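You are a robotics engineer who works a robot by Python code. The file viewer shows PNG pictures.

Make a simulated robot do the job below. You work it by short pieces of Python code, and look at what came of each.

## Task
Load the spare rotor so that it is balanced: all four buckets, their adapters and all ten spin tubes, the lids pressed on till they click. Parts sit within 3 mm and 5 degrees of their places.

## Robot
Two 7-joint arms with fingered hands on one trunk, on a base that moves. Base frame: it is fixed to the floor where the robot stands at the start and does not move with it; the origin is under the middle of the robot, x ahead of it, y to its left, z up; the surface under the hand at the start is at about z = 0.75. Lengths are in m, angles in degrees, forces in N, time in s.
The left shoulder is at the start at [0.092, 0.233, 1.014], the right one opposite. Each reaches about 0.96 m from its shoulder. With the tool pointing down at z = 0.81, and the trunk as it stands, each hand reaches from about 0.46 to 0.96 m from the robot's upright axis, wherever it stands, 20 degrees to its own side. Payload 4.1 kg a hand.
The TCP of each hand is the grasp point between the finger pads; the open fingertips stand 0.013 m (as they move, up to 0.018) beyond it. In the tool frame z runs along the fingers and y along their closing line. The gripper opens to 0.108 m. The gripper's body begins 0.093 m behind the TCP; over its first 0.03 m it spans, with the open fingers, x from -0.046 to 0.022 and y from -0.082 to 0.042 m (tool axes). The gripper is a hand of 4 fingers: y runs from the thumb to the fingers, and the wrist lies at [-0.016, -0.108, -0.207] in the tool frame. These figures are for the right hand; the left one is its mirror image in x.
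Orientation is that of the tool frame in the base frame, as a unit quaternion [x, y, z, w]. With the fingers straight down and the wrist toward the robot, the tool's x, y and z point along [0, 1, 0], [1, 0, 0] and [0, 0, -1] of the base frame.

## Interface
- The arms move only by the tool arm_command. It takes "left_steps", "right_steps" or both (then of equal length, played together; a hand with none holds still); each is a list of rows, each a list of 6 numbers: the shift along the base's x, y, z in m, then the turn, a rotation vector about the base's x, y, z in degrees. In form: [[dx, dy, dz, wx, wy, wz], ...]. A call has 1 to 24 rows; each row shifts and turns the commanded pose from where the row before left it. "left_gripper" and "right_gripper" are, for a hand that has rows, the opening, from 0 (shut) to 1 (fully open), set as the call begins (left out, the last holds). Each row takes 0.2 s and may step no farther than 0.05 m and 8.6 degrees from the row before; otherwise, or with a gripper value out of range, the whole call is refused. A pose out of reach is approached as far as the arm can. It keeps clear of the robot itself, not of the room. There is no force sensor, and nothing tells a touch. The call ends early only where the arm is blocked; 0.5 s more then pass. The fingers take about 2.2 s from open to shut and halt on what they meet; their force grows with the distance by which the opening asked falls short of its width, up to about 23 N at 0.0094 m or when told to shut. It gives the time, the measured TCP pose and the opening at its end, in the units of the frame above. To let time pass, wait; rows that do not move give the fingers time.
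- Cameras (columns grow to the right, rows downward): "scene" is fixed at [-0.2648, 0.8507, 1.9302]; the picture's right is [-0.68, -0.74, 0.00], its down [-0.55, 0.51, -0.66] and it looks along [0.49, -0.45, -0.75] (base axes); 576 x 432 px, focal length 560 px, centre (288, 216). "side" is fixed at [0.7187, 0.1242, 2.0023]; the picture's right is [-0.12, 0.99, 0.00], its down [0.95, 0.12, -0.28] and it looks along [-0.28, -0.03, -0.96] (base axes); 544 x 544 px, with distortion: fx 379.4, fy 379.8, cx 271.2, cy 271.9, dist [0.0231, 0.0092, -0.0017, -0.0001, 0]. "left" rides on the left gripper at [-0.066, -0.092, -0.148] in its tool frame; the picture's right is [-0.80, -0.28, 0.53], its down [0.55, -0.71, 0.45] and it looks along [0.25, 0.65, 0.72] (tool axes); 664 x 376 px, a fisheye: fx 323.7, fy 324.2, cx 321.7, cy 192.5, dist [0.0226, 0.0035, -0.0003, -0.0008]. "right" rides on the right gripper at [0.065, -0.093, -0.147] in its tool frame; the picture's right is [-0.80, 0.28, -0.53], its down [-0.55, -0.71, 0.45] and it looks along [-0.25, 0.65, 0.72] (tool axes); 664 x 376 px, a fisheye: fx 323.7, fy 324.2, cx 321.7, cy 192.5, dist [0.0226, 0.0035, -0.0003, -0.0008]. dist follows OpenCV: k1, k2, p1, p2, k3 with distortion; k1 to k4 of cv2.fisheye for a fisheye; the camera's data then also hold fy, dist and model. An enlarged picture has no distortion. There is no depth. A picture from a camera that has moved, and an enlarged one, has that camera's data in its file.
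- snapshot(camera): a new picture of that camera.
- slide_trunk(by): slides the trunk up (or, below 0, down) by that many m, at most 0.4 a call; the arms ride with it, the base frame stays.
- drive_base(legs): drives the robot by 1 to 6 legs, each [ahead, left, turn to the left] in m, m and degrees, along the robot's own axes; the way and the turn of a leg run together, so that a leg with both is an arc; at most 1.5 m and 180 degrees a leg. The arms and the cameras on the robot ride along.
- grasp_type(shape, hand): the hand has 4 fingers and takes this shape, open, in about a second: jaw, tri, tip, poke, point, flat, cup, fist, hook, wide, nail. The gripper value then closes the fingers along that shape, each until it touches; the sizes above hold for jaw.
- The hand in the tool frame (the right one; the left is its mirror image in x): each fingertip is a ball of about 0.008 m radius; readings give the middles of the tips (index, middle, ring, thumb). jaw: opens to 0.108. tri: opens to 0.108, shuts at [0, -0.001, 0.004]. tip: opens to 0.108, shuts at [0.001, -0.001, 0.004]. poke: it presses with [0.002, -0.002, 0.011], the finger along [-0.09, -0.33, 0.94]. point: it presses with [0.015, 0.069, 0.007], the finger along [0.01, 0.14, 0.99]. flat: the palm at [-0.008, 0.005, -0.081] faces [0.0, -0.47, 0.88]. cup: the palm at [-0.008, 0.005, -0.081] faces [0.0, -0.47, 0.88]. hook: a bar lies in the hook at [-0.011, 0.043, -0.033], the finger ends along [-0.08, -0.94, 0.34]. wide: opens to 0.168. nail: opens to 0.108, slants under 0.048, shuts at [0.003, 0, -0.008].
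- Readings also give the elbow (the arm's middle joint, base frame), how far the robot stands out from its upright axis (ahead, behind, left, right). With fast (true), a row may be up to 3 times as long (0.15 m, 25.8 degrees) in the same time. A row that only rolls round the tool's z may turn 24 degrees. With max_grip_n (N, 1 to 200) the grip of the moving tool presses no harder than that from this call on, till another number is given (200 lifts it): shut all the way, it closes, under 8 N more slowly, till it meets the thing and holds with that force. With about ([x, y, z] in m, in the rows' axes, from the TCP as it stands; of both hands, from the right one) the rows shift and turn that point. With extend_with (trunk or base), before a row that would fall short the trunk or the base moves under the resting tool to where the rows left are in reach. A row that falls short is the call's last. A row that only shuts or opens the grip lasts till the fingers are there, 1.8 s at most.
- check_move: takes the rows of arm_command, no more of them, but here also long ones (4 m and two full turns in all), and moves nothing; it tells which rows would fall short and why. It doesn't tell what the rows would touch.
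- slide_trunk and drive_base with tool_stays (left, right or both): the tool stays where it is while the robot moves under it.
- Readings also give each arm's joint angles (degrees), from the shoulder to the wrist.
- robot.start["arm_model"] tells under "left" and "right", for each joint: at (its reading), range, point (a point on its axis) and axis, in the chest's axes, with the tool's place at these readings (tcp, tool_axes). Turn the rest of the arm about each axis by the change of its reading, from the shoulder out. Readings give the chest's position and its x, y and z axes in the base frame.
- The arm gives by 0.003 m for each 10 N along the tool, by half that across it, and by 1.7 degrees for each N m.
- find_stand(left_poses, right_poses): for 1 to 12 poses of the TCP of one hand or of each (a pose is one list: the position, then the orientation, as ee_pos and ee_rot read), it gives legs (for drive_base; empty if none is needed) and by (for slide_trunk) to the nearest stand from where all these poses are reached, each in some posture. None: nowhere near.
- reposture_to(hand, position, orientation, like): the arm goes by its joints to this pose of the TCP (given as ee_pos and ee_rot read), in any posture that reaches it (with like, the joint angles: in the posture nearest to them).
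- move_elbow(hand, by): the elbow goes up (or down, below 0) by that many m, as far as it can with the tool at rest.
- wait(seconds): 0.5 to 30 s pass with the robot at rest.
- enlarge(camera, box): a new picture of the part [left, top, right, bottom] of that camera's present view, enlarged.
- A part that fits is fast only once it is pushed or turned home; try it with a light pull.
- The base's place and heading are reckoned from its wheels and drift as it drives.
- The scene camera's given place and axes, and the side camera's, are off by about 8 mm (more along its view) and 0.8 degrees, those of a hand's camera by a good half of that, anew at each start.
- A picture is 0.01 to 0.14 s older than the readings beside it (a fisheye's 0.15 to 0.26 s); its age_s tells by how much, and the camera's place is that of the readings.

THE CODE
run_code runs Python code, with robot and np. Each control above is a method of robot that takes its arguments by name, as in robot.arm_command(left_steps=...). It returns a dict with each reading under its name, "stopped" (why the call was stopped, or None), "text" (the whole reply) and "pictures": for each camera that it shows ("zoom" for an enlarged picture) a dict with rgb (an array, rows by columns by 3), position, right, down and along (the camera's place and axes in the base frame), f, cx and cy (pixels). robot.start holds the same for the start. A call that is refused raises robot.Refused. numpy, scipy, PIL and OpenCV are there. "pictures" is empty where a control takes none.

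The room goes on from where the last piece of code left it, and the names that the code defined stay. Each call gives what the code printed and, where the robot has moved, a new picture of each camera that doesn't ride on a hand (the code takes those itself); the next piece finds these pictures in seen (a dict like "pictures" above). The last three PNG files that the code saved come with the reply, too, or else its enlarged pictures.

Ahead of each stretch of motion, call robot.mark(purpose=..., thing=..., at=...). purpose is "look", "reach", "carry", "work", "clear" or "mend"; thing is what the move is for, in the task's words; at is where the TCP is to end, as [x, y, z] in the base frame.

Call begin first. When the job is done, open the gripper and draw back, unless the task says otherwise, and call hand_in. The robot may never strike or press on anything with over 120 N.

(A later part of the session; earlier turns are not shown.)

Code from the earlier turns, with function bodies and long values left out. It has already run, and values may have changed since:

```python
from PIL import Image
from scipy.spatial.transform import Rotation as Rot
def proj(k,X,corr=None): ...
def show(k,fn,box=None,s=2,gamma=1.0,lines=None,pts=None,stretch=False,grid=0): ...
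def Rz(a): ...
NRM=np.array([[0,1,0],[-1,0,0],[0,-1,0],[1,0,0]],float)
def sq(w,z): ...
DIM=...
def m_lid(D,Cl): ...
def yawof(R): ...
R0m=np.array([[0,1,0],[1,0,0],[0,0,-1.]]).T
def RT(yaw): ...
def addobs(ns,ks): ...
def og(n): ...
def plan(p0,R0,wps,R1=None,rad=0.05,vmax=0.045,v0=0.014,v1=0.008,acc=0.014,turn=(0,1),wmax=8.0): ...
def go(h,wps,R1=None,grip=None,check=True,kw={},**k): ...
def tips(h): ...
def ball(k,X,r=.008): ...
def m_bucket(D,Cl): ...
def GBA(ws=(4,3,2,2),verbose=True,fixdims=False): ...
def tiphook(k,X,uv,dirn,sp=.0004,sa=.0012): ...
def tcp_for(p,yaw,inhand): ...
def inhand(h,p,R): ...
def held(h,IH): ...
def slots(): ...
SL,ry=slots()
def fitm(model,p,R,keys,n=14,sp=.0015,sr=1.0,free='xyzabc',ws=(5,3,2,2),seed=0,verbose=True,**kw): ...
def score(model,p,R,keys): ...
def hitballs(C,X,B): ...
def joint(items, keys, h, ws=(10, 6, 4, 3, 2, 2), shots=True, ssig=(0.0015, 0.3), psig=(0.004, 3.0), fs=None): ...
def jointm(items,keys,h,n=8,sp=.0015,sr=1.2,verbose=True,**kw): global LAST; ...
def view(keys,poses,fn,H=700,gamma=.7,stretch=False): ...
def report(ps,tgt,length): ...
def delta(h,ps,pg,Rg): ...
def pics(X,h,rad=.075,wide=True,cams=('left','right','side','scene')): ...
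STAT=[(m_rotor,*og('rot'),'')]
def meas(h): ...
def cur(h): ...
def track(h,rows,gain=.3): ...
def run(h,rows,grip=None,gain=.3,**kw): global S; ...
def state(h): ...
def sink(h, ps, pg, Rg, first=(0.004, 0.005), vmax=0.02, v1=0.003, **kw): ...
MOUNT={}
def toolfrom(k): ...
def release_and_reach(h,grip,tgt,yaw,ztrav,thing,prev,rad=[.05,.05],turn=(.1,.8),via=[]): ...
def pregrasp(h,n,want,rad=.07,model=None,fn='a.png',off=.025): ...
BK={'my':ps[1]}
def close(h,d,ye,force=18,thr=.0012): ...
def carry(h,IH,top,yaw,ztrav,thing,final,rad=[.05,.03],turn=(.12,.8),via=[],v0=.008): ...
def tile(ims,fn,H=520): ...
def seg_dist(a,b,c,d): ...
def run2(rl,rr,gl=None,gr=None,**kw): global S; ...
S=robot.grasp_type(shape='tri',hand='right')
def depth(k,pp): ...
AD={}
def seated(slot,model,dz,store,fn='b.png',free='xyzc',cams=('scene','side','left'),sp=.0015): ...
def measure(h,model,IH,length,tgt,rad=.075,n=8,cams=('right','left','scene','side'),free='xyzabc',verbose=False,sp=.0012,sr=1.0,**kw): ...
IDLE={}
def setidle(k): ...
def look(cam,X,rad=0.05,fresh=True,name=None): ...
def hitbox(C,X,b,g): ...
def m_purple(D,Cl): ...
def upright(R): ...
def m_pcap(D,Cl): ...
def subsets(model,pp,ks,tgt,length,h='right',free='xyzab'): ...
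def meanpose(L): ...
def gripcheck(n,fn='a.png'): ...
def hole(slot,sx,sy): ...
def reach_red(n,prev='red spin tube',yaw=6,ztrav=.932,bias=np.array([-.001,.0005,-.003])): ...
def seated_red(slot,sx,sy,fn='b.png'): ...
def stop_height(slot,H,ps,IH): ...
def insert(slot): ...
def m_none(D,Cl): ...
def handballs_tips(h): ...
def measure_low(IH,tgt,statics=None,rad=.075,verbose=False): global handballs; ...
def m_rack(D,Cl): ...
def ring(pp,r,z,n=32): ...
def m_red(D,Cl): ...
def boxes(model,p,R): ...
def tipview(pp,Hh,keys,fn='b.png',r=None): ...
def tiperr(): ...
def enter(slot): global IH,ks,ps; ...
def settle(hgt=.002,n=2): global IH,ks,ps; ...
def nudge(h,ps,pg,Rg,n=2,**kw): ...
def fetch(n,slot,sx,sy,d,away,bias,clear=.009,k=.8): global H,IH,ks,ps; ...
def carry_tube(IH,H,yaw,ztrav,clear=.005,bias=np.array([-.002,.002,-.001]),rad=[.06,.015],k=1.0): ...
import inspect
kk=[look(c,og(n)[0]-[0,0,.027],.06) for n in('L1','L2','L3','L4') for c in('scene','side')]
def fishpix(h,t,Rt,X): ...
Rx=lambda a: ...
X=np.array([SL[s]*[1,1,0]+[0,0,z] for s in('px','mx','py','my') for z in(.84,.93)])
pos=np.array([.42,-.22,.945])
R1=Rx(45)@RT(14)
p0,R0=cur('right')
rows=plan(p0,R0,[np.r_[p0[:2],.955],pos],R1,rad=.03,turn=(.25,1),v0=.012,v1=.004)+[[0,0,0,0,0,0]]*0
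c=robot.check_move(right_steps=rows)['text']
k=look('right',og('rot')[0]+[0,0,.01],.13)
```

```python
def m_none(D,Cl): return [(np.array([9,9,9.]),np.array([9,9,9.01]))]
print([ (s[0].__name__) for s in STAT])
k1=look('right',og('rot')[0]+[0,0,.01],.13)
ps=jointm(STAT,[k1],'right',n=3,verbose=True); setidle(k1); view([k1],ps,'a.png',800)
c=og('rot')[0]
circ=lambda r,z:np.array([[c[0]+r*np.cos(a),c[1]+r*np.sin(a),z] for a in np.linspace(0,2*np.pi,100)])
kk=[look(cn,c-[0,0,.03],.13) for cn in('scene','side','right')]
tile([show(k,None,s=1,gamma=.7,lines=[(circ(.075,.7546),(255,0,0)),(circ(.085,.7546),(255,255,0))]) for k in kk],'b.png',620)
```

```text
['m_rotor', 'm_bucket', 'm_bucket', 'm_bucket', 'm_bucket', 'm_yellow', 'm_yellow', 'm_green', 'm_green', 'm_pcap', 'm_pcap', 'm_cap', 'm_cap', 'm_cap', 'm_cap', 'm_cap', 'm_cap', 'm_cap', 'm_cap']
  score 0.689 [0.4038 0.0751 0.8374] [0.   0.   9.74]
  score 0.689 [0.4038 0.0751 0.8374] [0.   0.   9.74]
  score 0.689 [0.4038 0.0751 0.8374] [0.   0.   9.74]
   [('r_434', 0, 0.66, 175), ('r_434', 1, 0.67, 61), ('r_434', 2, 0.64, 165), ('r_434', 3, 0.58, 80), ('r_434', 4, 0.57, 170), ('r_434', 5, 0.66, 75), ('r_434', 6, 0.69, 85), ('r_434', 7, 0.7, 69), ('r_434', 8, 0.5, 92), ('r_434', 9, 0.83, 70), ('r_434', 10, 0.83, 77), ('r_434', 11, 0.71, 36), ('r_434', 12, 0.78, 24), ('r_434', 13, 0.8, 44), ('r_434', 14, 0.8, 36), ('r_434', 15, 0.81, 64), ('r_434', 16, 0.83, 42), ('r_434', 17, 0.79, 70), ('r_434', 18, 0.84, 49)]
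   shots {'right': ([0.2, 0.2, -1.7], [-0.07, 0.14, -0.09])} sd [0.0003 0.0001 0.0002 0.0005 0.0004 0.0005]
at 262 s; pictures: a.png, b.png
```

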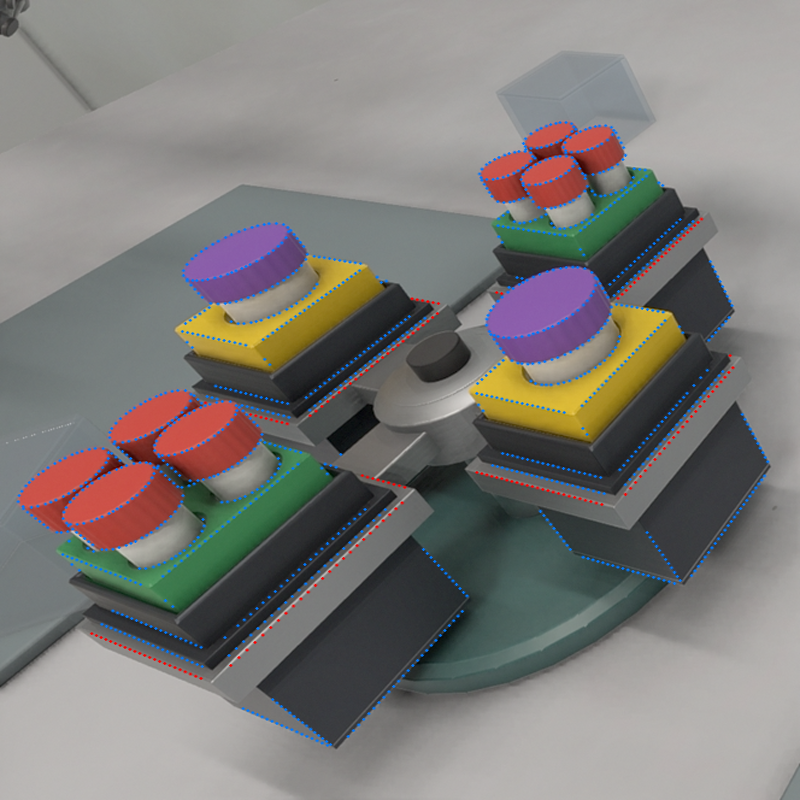

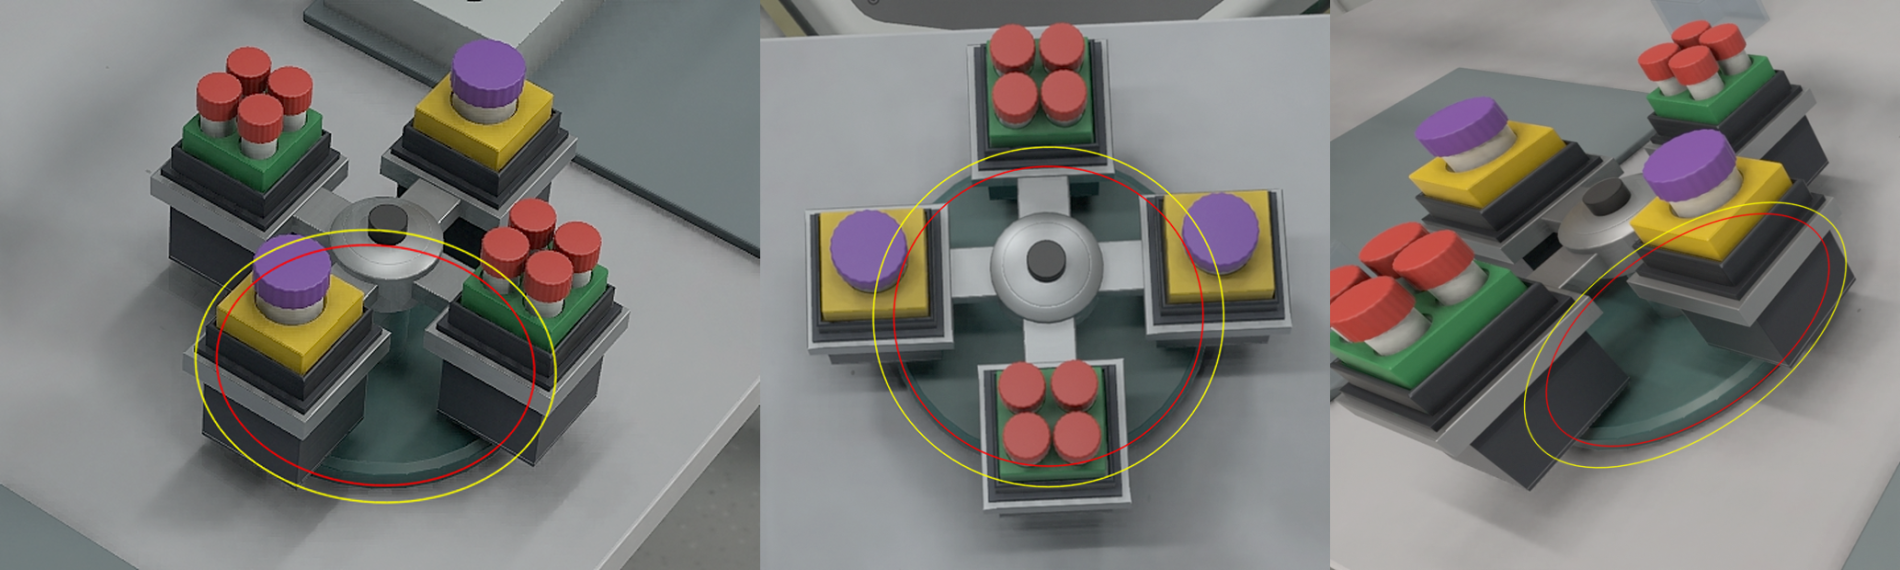

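```python
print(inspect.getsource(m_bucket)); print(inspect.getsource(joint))
for sl in('px','mx','py','my'):
    kr=[look(c,SL[sl]+[0,0,.0],.07) for c in('scene','side','left','right')]; kr=[k for k in kr if k]
    i=[j for j,s in enumerate(STAT) if s[0] is m_bucket and np.linalg.norm(s[1]-BK[sl][0])<.01][0]
    ps=jointm([(m_bucket,*BK[sl],'xyzc')]+STAT[:i]+STAT[i+1:],kr,None,n=6,verbose=False,sp=.0007,sr=.4)
    print(sl,((ps[0][0]-BK[sl][0])*1000).round(2),round(yawof(ps[0][1]),2),round(yawof(BK[sl][1]),2),'off slot',((ps[0][0]-SL[sl])*1000).round(1),'adapter',((AD[sl][0]-ps[0][0])*1000).round(1))
    if sl=='px': view(kr,ps,'a.png')
```

```text
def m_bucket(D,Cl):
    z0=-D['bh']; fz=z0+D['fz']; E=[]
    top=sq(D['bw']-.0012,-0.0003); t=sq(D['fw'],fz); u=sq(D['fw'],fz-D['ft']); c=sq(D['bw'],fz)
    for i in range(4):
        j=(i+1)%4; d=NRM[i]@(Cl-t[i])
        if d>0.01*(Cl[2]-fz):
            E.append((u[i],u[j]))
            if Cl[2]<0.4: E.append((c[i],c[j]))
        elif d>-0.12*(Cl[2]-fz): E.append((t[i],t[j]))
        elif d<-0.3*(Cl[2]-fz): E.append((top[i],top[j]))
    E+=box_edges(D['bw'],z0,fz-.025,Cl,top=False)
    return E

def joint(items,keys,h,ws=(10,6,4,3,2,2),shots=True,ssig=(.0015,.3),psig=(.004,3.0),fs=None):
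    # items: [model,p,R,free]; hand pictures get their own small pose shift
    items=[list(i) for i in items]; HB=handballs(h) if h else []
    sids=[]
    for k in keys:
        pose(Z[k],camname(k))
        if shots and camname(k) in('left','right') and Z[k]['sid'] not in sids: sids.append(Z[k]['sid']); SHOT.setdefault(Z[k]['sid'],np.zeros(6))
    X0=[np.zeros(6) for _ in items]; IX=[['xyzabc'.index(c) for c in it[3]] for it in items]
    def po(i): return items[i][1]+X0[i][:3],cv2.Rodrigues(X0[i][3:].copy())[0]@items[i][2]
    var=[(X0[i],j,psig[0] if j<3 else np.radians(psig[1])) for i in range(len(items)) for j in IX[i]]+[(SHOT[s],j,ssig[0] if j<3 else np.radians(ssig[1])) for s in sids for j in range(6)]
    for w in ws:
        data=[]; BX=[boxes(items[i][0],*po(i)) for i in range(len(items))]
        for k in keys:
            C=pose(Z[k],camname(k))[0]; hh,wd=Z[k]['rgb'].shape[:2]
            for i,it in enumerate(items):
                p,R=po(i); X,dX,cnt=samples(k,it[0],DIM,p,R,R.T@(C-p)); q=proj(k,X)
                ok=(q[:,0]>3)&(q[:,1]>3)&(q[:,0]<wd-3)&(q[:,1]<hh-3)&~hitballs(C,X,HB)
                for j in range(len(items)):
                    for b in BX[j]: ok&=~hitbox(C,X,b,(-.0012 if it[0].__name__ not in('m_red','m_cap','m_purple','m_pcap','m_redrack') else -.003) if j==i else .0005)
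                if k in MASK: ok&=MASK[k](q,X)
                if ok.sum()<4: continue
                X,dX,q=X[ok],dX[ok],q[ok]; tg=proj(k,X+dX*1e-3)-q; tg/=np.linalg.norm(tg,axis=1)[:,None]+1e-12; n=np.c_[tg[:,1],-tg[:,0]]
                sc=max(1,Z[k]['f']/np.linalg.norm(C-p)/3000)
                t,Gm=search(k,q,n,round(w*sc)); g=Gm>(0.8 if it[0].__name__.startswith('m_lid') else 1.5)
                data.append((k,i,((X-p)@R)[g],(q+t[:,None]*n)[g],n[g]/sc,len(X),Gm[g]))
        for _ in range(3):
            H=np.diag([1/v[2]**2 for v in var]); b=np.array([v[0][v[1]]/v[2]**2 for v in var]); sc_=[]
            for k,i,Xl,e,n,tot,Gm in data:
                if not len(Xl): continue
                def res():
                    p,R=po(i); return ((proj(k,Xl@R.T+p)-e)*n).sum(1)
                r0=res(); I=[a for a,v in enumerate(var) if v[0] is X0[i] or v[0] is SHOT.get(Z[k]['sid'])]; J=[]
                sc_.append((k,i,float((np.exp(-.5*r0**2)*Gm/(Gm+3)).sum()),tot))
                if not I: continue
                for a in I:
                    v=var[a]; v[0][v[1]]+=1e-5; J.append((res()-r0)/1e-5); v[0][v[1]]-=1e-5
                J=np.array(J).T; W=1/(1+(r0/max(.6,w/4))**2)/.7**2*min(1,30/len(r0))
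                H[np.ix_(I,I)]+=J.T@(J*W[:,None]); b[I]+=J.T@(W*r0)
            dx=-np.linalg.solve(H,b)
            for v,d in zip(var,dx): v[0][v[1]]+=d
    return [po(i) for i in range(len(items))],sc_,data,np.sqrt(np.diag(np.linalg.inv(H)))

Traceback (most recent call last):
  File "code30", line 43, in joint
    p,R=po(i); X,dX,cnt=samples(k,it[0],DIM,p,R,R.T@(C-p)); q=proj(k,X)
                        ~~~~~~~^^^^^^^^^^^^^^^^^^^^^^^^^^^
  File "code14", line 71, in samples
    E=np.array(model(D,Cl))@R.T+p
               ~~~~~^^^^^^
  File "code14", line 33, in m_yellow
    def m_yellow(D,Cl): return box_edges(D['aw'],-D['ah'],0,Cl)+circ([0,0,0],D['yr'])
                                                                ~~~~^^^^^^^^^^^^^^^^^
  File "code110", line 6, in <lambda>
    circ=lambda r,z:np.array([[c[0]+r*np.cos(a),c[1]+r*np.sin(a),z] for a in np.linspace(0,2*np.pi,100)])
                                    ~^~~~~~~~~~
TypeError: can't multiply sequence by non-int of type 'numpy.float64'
at 262 s; pictures: 921_zoom.png, 923_zoom.png, 925_zoom.png
```

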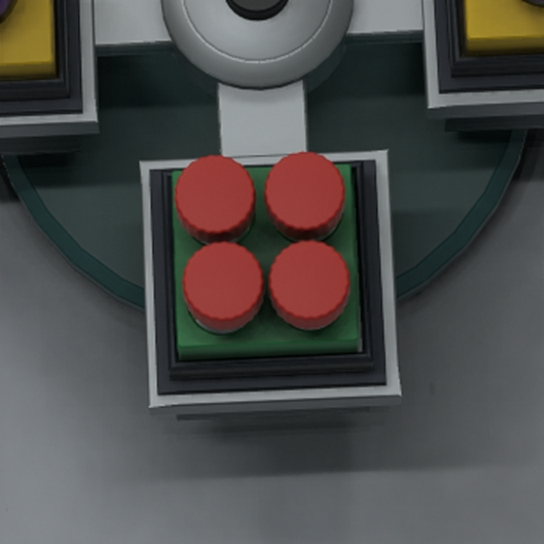

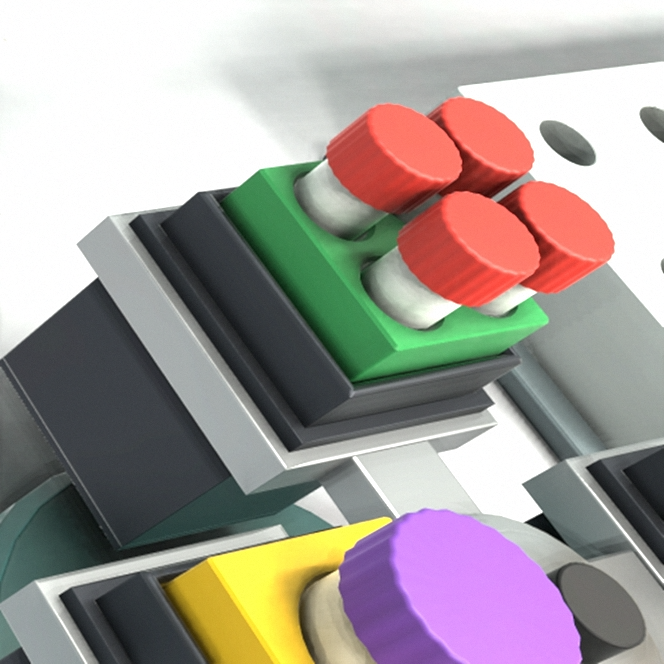

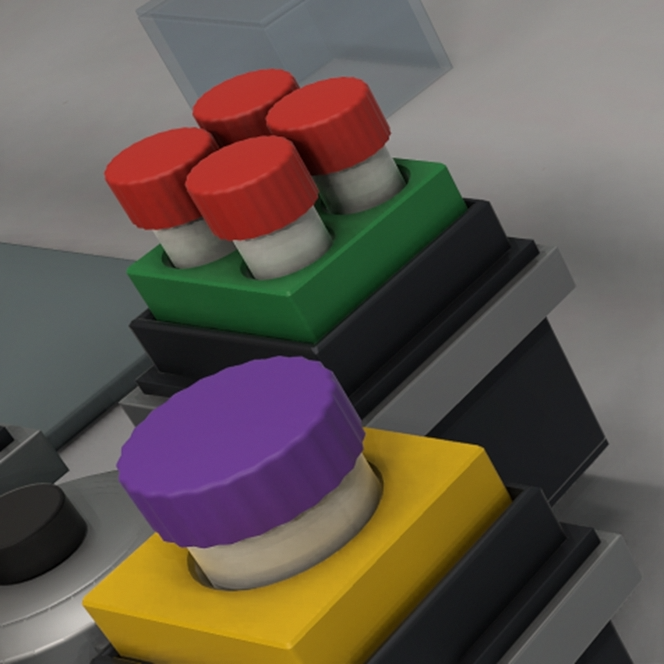

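```python
def circ(c,r,n=16,a0=0,a1=360):
    a=np.radians(np.linspace(a0,a1,n+1)); q=np.c_[c[0]+r*np.cos(a),c[1]+r*np.sin(a),[c[2]]*(n+1)]
    return list(zip(q[:-1],q[1:]))
def refit_bucket(sl,cams=('scene','side','left','right'),fn=None,store=True):
    kr=[look(c,SL[sl]+[0,0,.0],.07) for c in cams]; kr=[k for k in kr if k]
    i=[j for j,s in enumerate(STAT) if s[0] is m_bucket and np.linalg.norm(s[1]-BK[sl][0])<.01][0]
    ps=jointm([(m_bucket,*BK[sl],'xyc')]+STAT[:i]+STAT[i+1:],kr,None,n=6,verbose=False,sp=.0007,sr=.4)
    print(sl,((ps[0][0]-BK[sl][0])*1000).round(2),round(yawof(ps[0][1]),2),round(yawof(BK[sl][1]),2),'off slot',((ps[0][0]-SL[sl])*1000).round(1),'adapter',((AD[sl][0]-ps[0][0])*1000).round(1))
    if store: BK[sl]=ps[0]; STAT[i]=(m_bucket,*ps[0],'')
    if fn: view(kr,ps,fn)
for sl in('px','mx','py','my'): refit_bucket(sl,fn='a.png' if sl=='px' else None)
```

```text
px [-0.18 -0.37  0.  ] 9.59 9.64 off slot [ 0.5 -0.4 19.1] adapter [ 0.  -0.3 10.2]
mx [-0.13 -0.23  0.  ] 9.83 9.24 off slot [-0.7  0.2 19.1] adapter [-0.4  0.2 10.3]
py [0.01 0.32 0.  ] 9.74 9.72 off slot [-0.6  0.2 19.1] adapter [ 0.3  0.4 10.6]
my [0.23 0.01 0.  ] 9.62 9.6 off slot [ 0.7 -0.4 19.1] adapter [-0.   0.3 10.5]
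at 262 s; pictures: a.png
```

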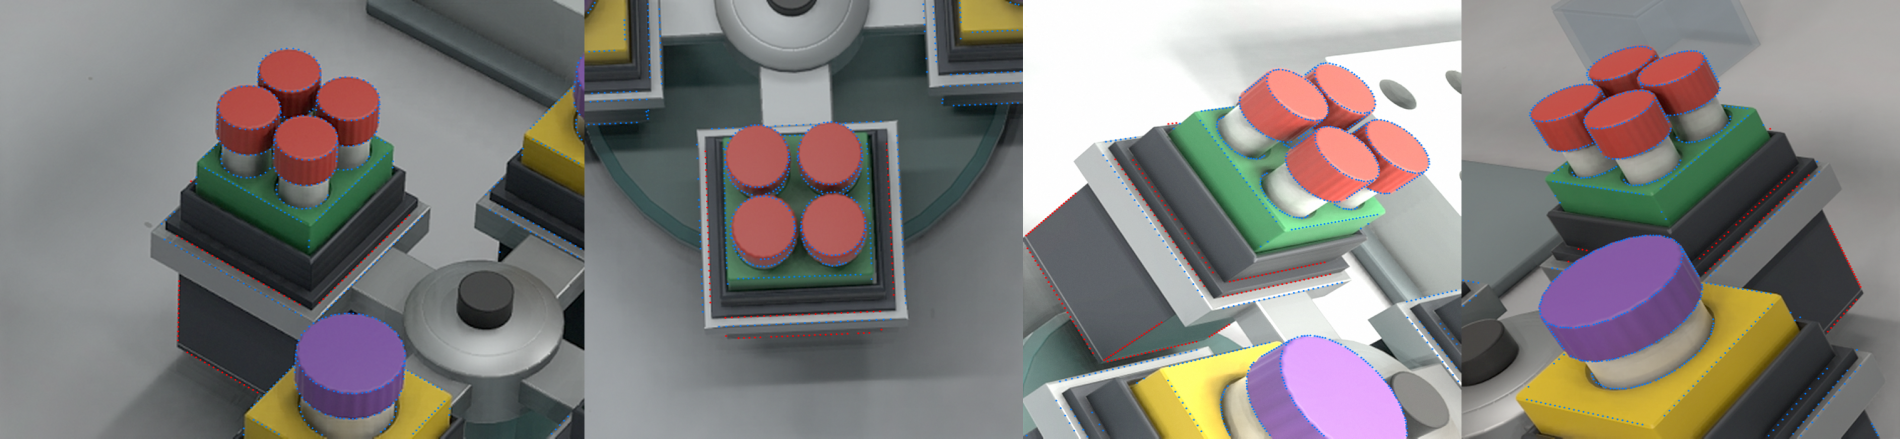

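```python
def ring(sl,w,z):
    p,R=BK[sl]; q=np.array(sq(w,0))@R.T+[p[0],p[1],z]; return np.r_[q,q[:1]]
ims=[]
for c,sl,off in[('left','py',[-.02,.026,0]),('right','my',[-.02,-.026,0]),('scene','py',[-.026,.022,0])]:
    k=look(c,BK[sl][0]+off+[0,0,-.01],.025)
    ims.append(show(k,None,s=1,gamma=.55,lines=[(ring(sl,DIM['bw'],.8565),(255,0,0)),(ring(sl,DIM['fw'],.8404),(255,255,0)),(ring(sl,DIM['fw'],.8374),(0,255,0))]))
tile(ims,'a.png',630)
```

```text
at 262 s; pictures: a.png
```

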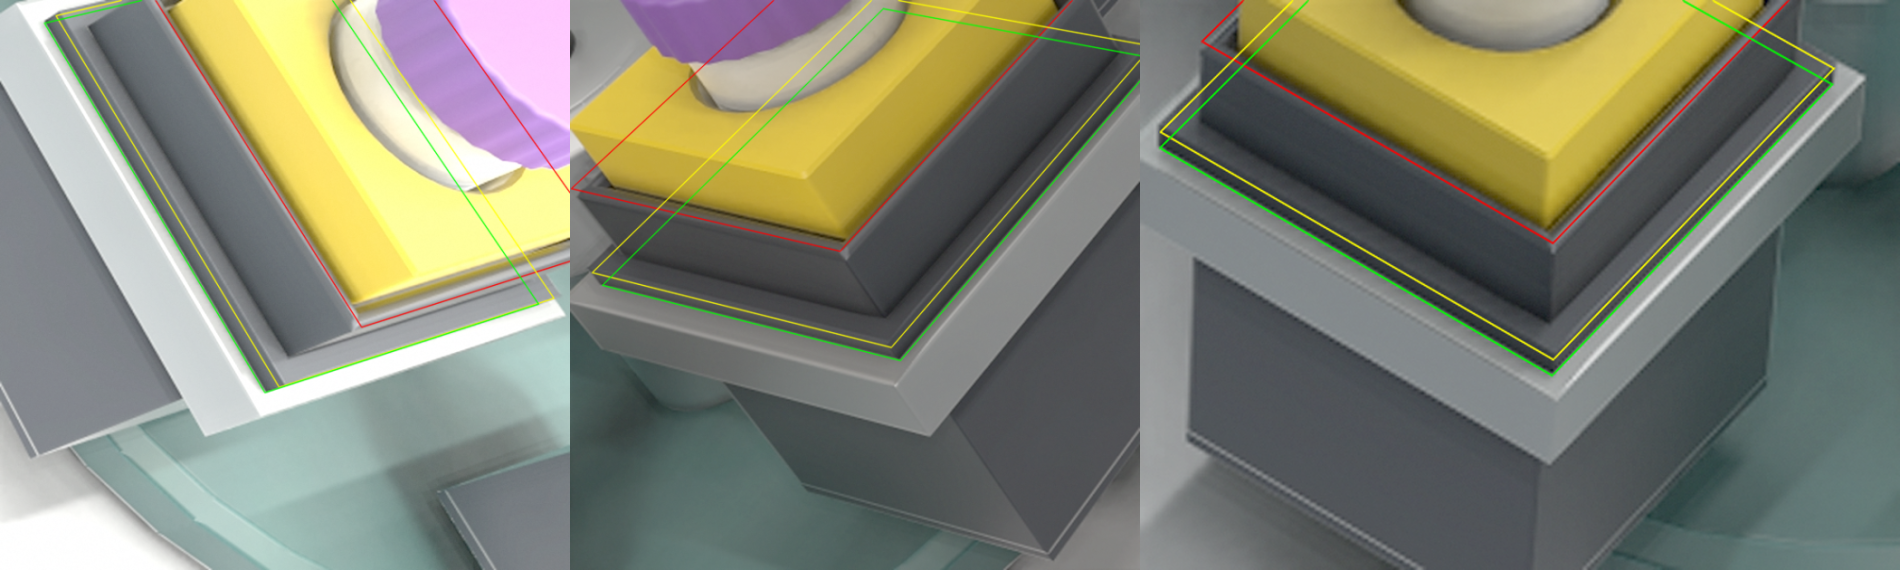

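```python
IDLE.pop('left',None)
ZF=.8412
WL=np.array([.002,0,-.008])
p,R=og('L1'); print(p,yawof(R))
tgt=tcp_for(p,yawof(R),WL)
robot.mark(purpose='reach',thing='lid',at=[*map(float,tgt)])
go('left',[np.r_[tgt[:2],.885],tgt],yawof(R),grip=.74,rad=.05,turn=(0,.7),v0=.012,v1=.004)
d,ye,IH=pregrasp('left','L1',WL,rad=.06,off=.025); print(d,ye)
```

```text
[0.6236 0.3483 0.8086] 8.88507397553723
t 264.9 left [0.624  0.3473 0.8023] err [0.1 1.  1.7] rpy [0.   0.   9.08] open 0.0814 q [78, 63, -72, 68, -106, 58, -144] elbow [0.2137, 0.4944, 1.0358]
seen-model [ 3.5  2.1 -4.1] in tool [ 3.8  3.4 -3. ] yaw err -0.2
[ 0.0031  0.0023 -0.005 ] -0.2188400955938974
at 265 s; pictures: scene, side, a.png
```

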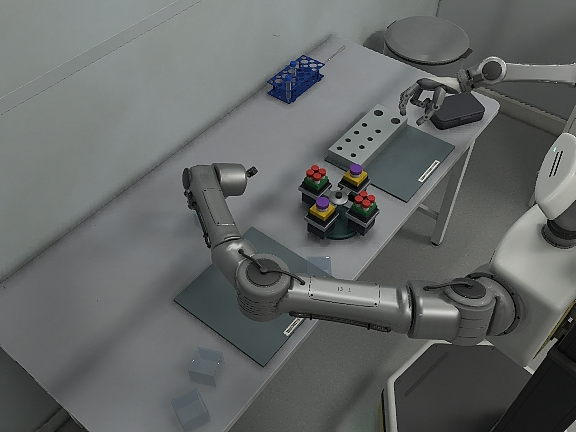

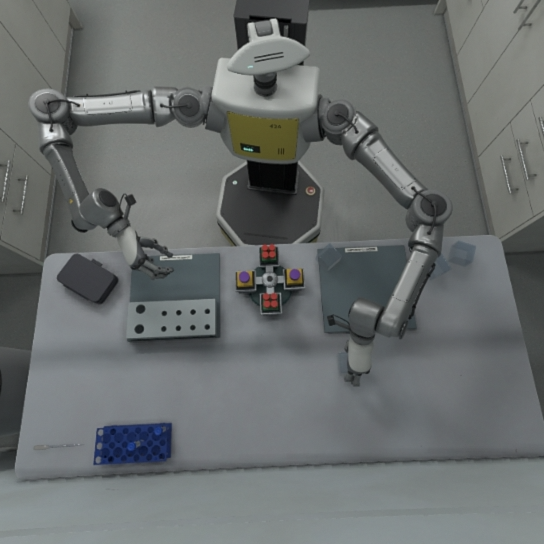

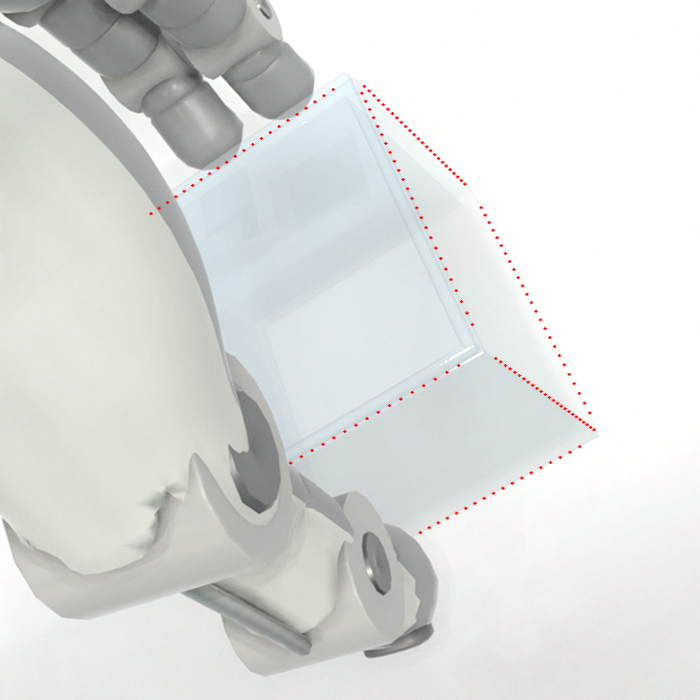

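```python
def pregrasp_lid(n,want=None,fn='a.png'):
    want=WL if want is None else want
    p,R=og(n); k=look('left',p-[0,0,.025],.06)
    ps=jointm([(m_lid,p,R,'xyc')],[k],'left',n=9,shots=False,verbose=True,psig=(.003,1.))
    t,Rt=toolfrom(k); e=Rt.T@(ps[0][0]-t)
    ye=(yawof(ps[0][1])-yawof(Rt@R0m.T)+45)%90-45
    print('seen-model',((ps[0][0]-p)*1000).round(1),'in tool',(e*1000).round(1),'yaw err %.1f'%ye)
    if fn: view([k],ps,fn,800,gamma=3.)
    Rl=ps[0][1]; Rl=Rl@Rz(90*round((yawof(Rt@R0m.T)-yawof(Rl))/90))
    return Rt@(e-want),ye,(e,Rt.T@Rl)
d,ye,IH=pregrasp_lid('L1'); print(d,ye)
print(S['left_fingertips'])
```

```text
score 0.559 [0.6256 0.3496 0.8086] [0.   0.   9.16]
  score 0.559 [0.6256 0.3497 0.8086] [0.   0.   9.18]
  score 0.559 [0.6256 0.3497 0.8086] [0.   0.   9.15]
   [('l_462', 0, 0.56, 155)]
   shots {'left': ([0.0, 0.0, 0.0], [0.0, 0.0, 0.0])} sd [0.0001 0.0001 0.0023]
seen-model [2.  1.3 0. ] in tool [ 3.3  1.8 -7.1] yaw err 0.1
[ 0.0016  0.0015 -0.0009] 0.0901487283415463
[[-0.0083, 0.0473, 0.0055], [0.0083, 0.0473, 0.0038], [0.0268, -0.0076, -0.0604], [0.0047, -0.0479, 0.0032]]
at 265 s; pictures: a.png
```

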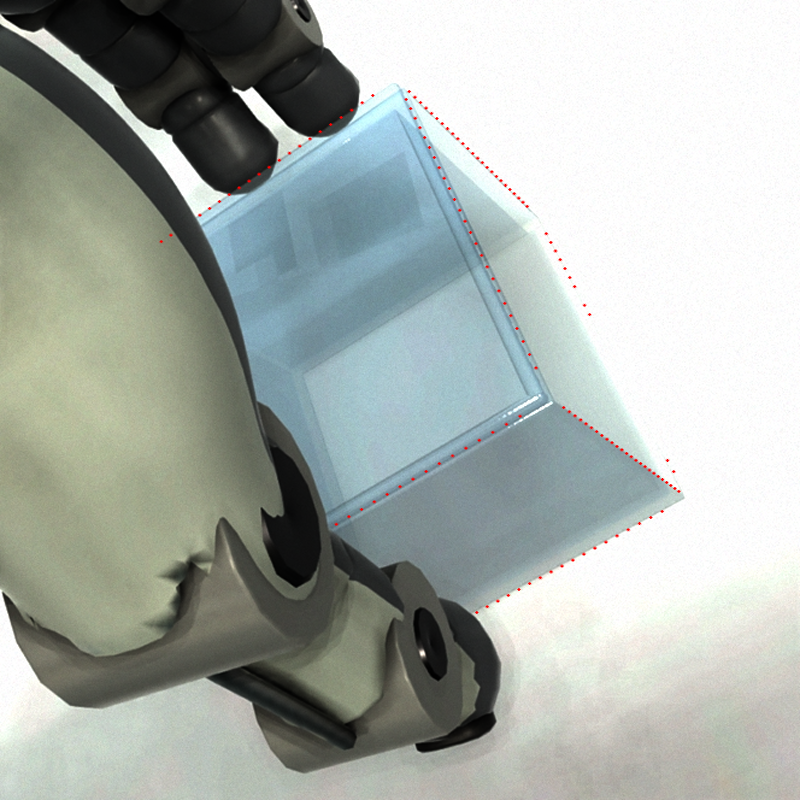

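```python
close('left',d*[.8,.8,0],0,force=20,thr=.0015)
print(S['left_fingertips'])
def lid_in_hand(n,IH,fn='a.png'):
    ph,Rh=held('left',IH); k=look('left',ph-[0,0,.025],.06)
    t,Rt=toolfrom(k); p=t+Rt@IH[0]; p[2]=og(n)[0][2]
    ps=jointm([(m_lid,p,Rz(yawof(Rt@IH[1])),'xyc')],[k],'left',n=9,shots=False,verbose=True,psig=(.003,1.5),sp=.002)
    e=Rt.T@(ps[0][0]-t); Rl=Rt.T@ps[0][1]
    print('in tool',(e*1000).round(1),Rot.from_matrix(R0m@Rl).as_euler('xyz',degrees=True).round(2))
    if fn: view([k],ps,fn,800,gamma=3.)
    return e,Rl
IH=lid_in_hand('L1',(WL,R0m.T))
```

```text
t 266.3 left [0.6242 0.3478 0.8007] err [-0.7 -0.  -0.3] rpy [0.   0.   9.08] open 0.058 q [78, 63, -72, 68, -106, 58, -144] elbow [0.2134, 0.4902, 1.0358]
[[-0.0091, 0.0337, 0.0054], [0.009, 0.0348, 0.0036], [0.0268, -0.0076, -0.0604], [0.0042, -0.0407, 0.0033]]
  score 0.675 [0.622  0.3485 0.8086] [ 0.    0.   10.04]
  score 0.666 [0.6218 0.3484 0.8086] [ 0.    0.   10.09]
  score 0.666 [0.6218 0.3484 0.8086] [ 0.    0.   10.09]
   [('l_463', 0, 0.68, 151)]
   shots {'left': ([0.0, 0.0, 0.0], [0.0, 0.0, 0.0])} sd [0.0001 0.0001 0.0023]
in tool [ 0.3 -2.2 -7.5] [-0.14  0.28  0.96]
at 266 s; pictures: scene, side, a.png
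```

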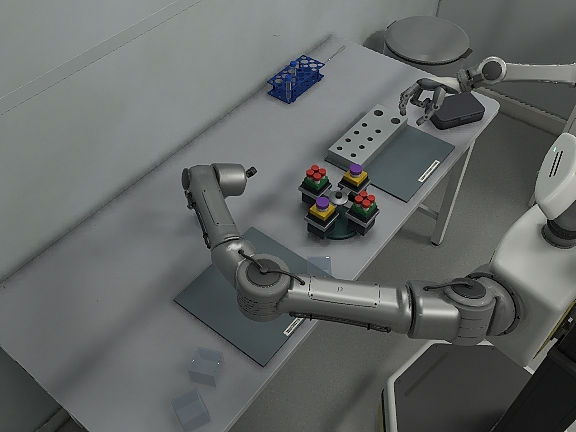

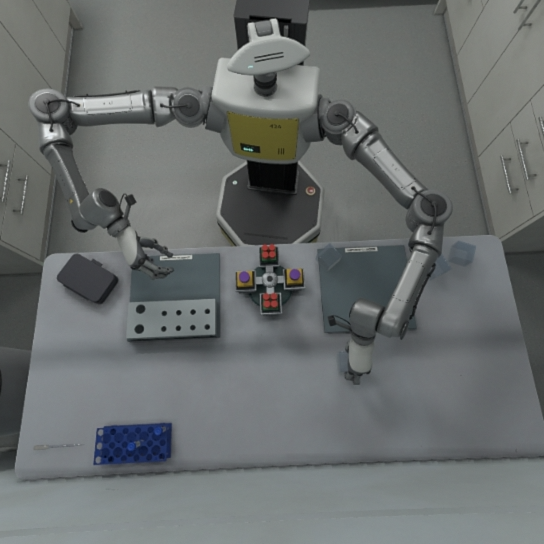

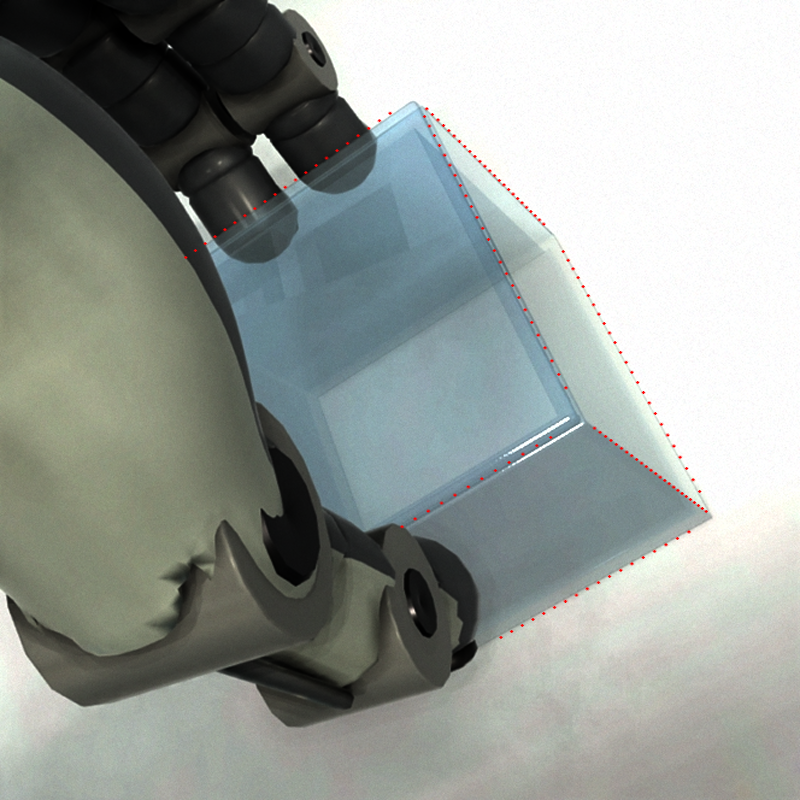

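```python
def lid_goal(sl,gap):  # top of the lid when its lower edge is gap above the bucket's rim
    p,R=BK[sl]; return np.array([p[0],p[1],.856+gap+DIM['lh']])
def carry_lid(sl,IH,gap=.016,ztrav=.966,rad=[.08,.018],turn=(.15,.8),bias=np.zeros(3),via=[],yaw=None):
    Rg=Rz(yawof(BK[sl][1])); Rt=Rg@IH[1].T; t,_=cur('left')
    hov=lid_goal(sl,gap)-Rt@IH[0]+bias; fin=lid_goal(sl,ZF-.856)-Rt@IH[0]
    robot.mark(purpose='carry',thing='lid',at=[*map(float,fin)])
    go('left',[np.r_[t[:2],ztrav]]+via+[np.r_[hov[:2],ztrav],hov],Rt,rad=rad,turn=turn,v0=.008,v1=.003)
carry_lid('px',IH)
ps,ks,IH=measure('left',m_lid,IH,DIM['lh'],BK['px'][0],cams=('left','right','scene','side'),rad=.065,verbose=True,n=9)
view(ks[:4],ps,'a.png',gamma=.9)
tile([show(k,None,s=1,gamma=g) for k,g in zip(ks[:2],(1.2,.8))],'b.png',900)
```

```text
t 270.2 left [0.4813 0.0864 0.9173] err [-0.7 -1.3 -1.3] rpy [ 0.13 -0.5   8.6 ] open 0.0507 q [98, 52, -73, 97, -109, 85, -104] elbow [0.2543, 0.3997, 1.1287]
  score 0.618 [0.4789 0.0875 0.9217] [-2.2  -0.29  8.34]
  score 0.618 [0.4789 0.0874 0.9218] [-2.17 -0.29  8.39]
  score 0.617 [0.4789 0.0874 0.9217] [-2.15 -0.31  8.4 ]
   [('l_464', 0, 0.67, 158), ('l_464', 1, 0.69, 59), ('l_464', 2, 0.74, 118), ('l_464', 8, 0.51, 100), ('l_464', 12, 0.53, 75), ('l_464', 13, 0.56, 70), ('l_464', 14, 0.71, 94), ('l_464', 15, 0.61, 46), ('r_465', 0, 0.46, 189), ('r_465', 1, 0.46, 35), ('r_465', 2, 0.53, 55), ('r_465', 8, 0.37, 125), ('r_465', 11, 0.79, 69), ('r_465', 12, 0.54, 80), ('r_465', 13, 0.56, 51), ('r_465', 14, 0.63, 98), ('r_465', 15, 0.53, 80), ('sc_466', 0, 0.45, 173), ('sc_466', 1, 0.71, 61), ('sc_466', 2, 0.64, 48), ('sc_466', 5, 0.92, 15), ('sc_466', 7, 0.68, 24), ('sc_466', 8, 0.39, 103), ('sc_466', 12, 0.6, 45), ('sc_466', 13, 0.43, 56), ('sc_466',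 14, 0.68, 32), ('sc_466', 15, 0.69, 62), ('si_467', 0, 0.83, 35), ('si_467', 1, 0.58, 65), ('si_467', 2, 0.56, 48), ('si_467', 4, 0.44, 17), ('si_467', 5, 0.78, 40), ('si_467', 6, 0.53, 12), ('si_467', 7, 0.57, 26), ('si_467', 10, 0.46, 16), ('si_467', 11, 0.53, 16), ('l_468', 0, 0.6, 136), ('l_468', 1, 0.69, 256), ('l_468', 2, 0.74, 105), ('l_468', 3, 0.66, 62), ('l_468', 4, 0.83, 94), ('l_468', 5, 0.88, 49), ('l_468', 6, 0.49, 95), ('l_468', 7, 0.49, 100), ('l_468', 8, 0.55, 65), ('l_468', 9, 0.74, 7), ('l_468', 10, 0.77, 98), ('l_468', 11, 0.71, 127), ('l_468', 12, 0.67, 43), ('l_468', 13, 0.67, 39), ('l_468', 14, 0.74, 54), ('l_468', 15, 0.73, 27), ('r_469', 0, 0.5, 168), ('r_469', 1, 0.6, 177), ('r_469', 2, 0.65, 66), ('r_469', 3, 0.6, 172), ('r_469', 4, 0.55, 82), ('r_469', 5, 0.6, 177), ('r_469', 6, 0.67, 80), ('r_469', 7, 0.64, 90), ('r_469', 8, 0.44, 73), ('r_469', 9, 0.54, 94), ('r_469', 10, 0.79, 77), ('r_469', 11, 0.83, 82), ('r_469', 12, 0.66, 39), ('r_469', 13, 0.71, 26), ('r_469', 14, 0.72, 46), ('r_469', 15, 0.69, 37), ('r_469', 16, 0.78, 68), ('r_469', 17, 0.76, 46), ('r_469', 18, 0.78, 74), ('r_469', 19, 0.83, 36)]
   shots {'left': ([-1.6, -0.2, 0.3], [0.01, -0.03, -0.13]), 'right': ([0.9, -0.9, 0.6], [-0.08, 0.05, 0.29])} sd [0.0001 0.     0.0001 0.0014 0.0018 0.0012]
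top-target [-0.8 -0.2 65.2] bottom-target [-0.2 -2.2 11.1] rpy [-2.2  -0.29  8.34]
  in hand [ 0.5 -1.4 -4.8] true-cmd [-1.3 -0.1 -1.3]
at 270 s; pictures: scene, side, a.png, b.png
```

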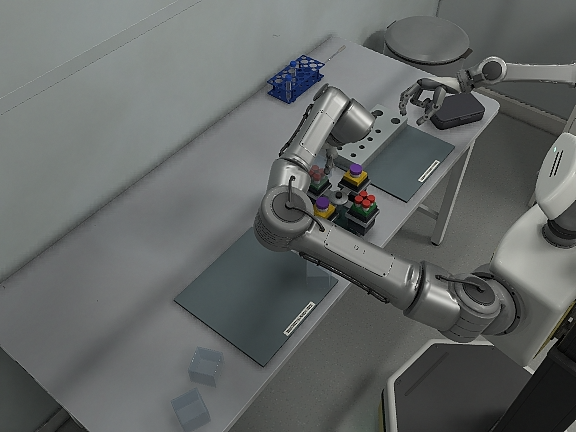

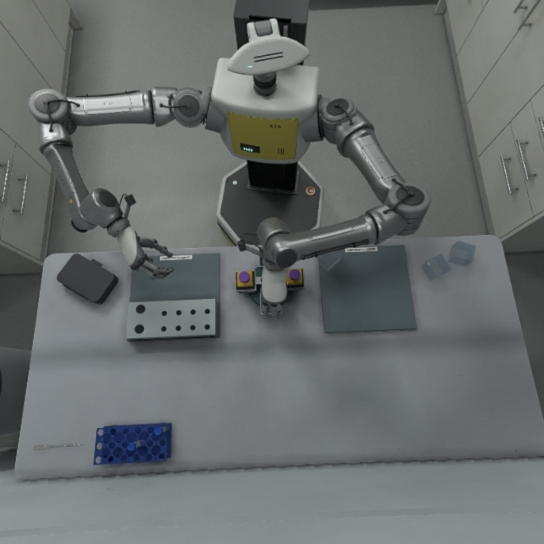

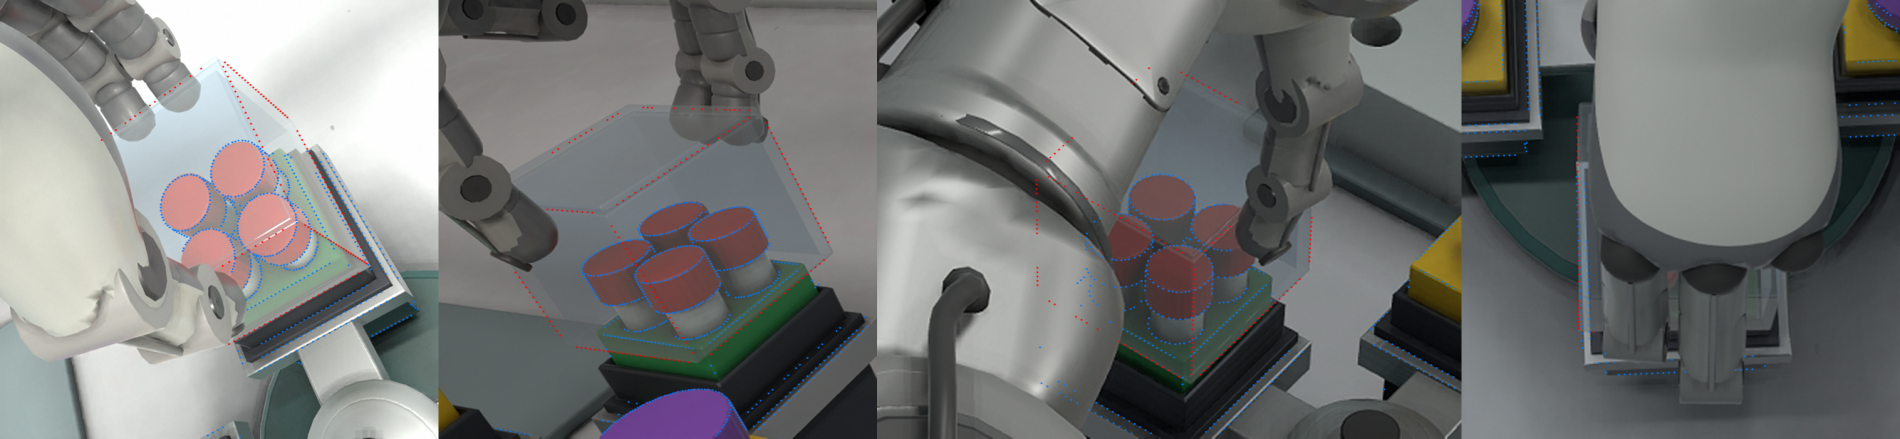

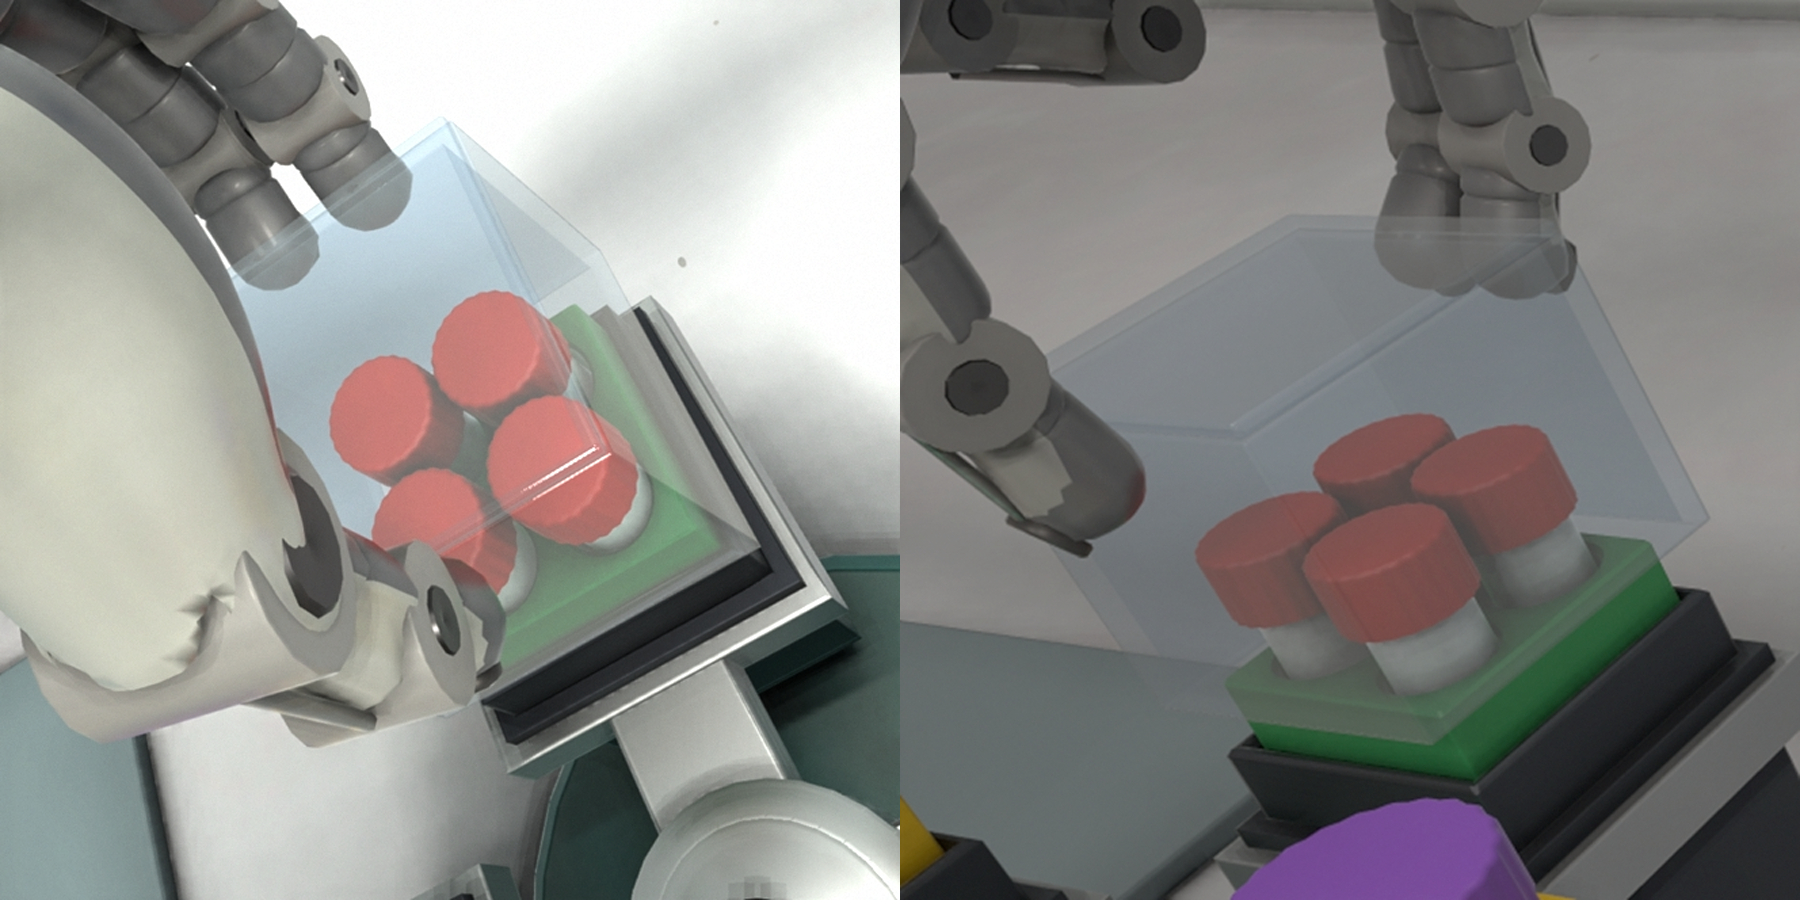

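```python
def m_lid2(D,Cl):
    w,h=D['lw'],D['lh']; t,b=sq(w-.0008,-.0004),sq(w,-h); v=sq(w,-.002); E=[]
    vis=[NRM[i]@(Cl-t[i])>0.02*np.linalg.norm(Cl-t[i]) for i in range(4)]
    for i in range(4):
        j=(i+1)%4
        if not vis[i]: E.append((t[i],t[j]))
        else: E.append((b[i],b[j]))
        if vis[i] or vis[i-1]: E.append((v[i],b[i]))
    return E
D0=dict(DIM); res=[]
kk=[ks[0],ks[1],ks[3]]
for lw in(.0585,.059,.0595,.060,.0605):
    for lh in(.053,.054,.055):
        DIM['lw'],DIM['lh']=lw,lh
        P_,sc,data,sd=joint([(m_lid2,*ps[0],'xyzabc')],kk,'left',ws=(6,4,3,2),shots=False)
        res.append((sum(s[2] for s in sc)/sum(s[3] for s in sc),lw,lh,P_[0]))
        print(lw,lh,round(res[-1][0],3),P_[0][0],Rot.from_matrix(P_[0][1]).as_euler('xyz',degrees=True).round(2))
DIM.update(D0)
```

```text
0.0585 0.053 0.661 [0.4789 0.0867 0.921 ] [-1.66  0.08  8.52]
0.0585 0.054 0.595 [0.4794 0.0868 0.9216] [-1.7   0.66  8.43]
0.0585 0.055 0.555 [0.4789 0.0867 0.9227] [-1.66  0.02  8.5 ]
0.059 0.053 0.692 [0.4791 0.087  0.9208] [-1.7   0.01  8.48]
0.059 0.054 0.639 [0.4791 0.087  0.9217] [-1.73  0.01  8.5 ]
0.059 0.055 0.604 [0.479 0.087 0.923] [-1.66 -0.05  8.51]
0.0595 0.053 0.658 [0.4794 0.0873 0.9208] [-1.73  0.2   8.43]
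0.0595 0.054 0.588 [0.4791 0.0873 0.9218] [-1.7  -0.07  8.47]
0.0595 0.055 0.641 [0.4788 0.0872 0.9232] [-1.71 -0.43  8.56]
0.06 0.053 0.586 [0.4796 0.0876 0.9207] [-1.72  0.16  8.46]
0.06 0.054 0.531 [0.4784 0.0874 0.9224] [-1.64 -1.15  8.71]
0.06 0.055 0.607 [0.4791 0.0875 0.923 ] [-1.66 -0.3   8.57]
0.0605 0.053 0.528 [0.4798 0.0879 0.9206] [-1.68  0.2   8.49]
0.0605 0.054 0.522 [0.4786 0.0877 0.9225] [-1.64 -1.03  8.73]
0.0605 0.055 0.58 [0.4796 0.0879 0.9229] [-1.62  0.09  8.54]
at 270 s; pictures: none, as the robot has not moved
```

```python
DIM['lw'],DIM['lh']=.059,.054
P_,sc,data,sd=joint([(m_lid2,*ps[0],'xyzabc')],kk,'left',ws=(6,4,3,2),shots=False)
def lidlines(p,R,col=(255,0,0)):
    t=np.array(sq(DIM['lw'],0))@R.T+p; b=np.array(sq(DIM['lw'],-DIM['lh']))@R.T+p
    return [(np.r_[t,t[:1]],col),(np.r_[b,b[:1]],col)]+[(np.array([t[i],b[i]]),col) for i in range(4)],t,b
L,t_,b_=lidlines(*P_[0]); print(t_,b_)
ims=[]
for k in ks[:2]:
    row=[]
    for X in [t_[0],t_[3],b_[0],b_[3],t_[1],b_[1],t_[2],b_[2]]:
        q=proj(k,X)[0]
        if min(q)<45 or max(q)>615: continue
        row.append(show(k,None,box=[q[0]-40,q[1]-40,q[0]+40,q[1]+40],s=4,pts=[X],stretch=True)[:316,:316])
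    ims.append(row)
for r,fn in zip(ims,('a.png','b.png')):
    r=r+[r[0]*0]*(8-len(r)); Image.fromarray(np.concatenate([np.concatenate(r[:4],1),np.concatenate(r[4:],1)],0)).save(fn)
```

```text
[[0.5039 0.1205 0.9208]
 [0.4455 0.1118 0.9208]
 [0.4542 0.0535 0.9226]
 [0.5126 0.0622 0.9226]] [[0.5041 0.1189 0.8668]
 [0.4458 0.1102 0.8668]
 [0.4545 0.0519 0.8686]
 [0.5128 0.0606 0.8686]]
at 270 s; pictures: a.png, b.png
```

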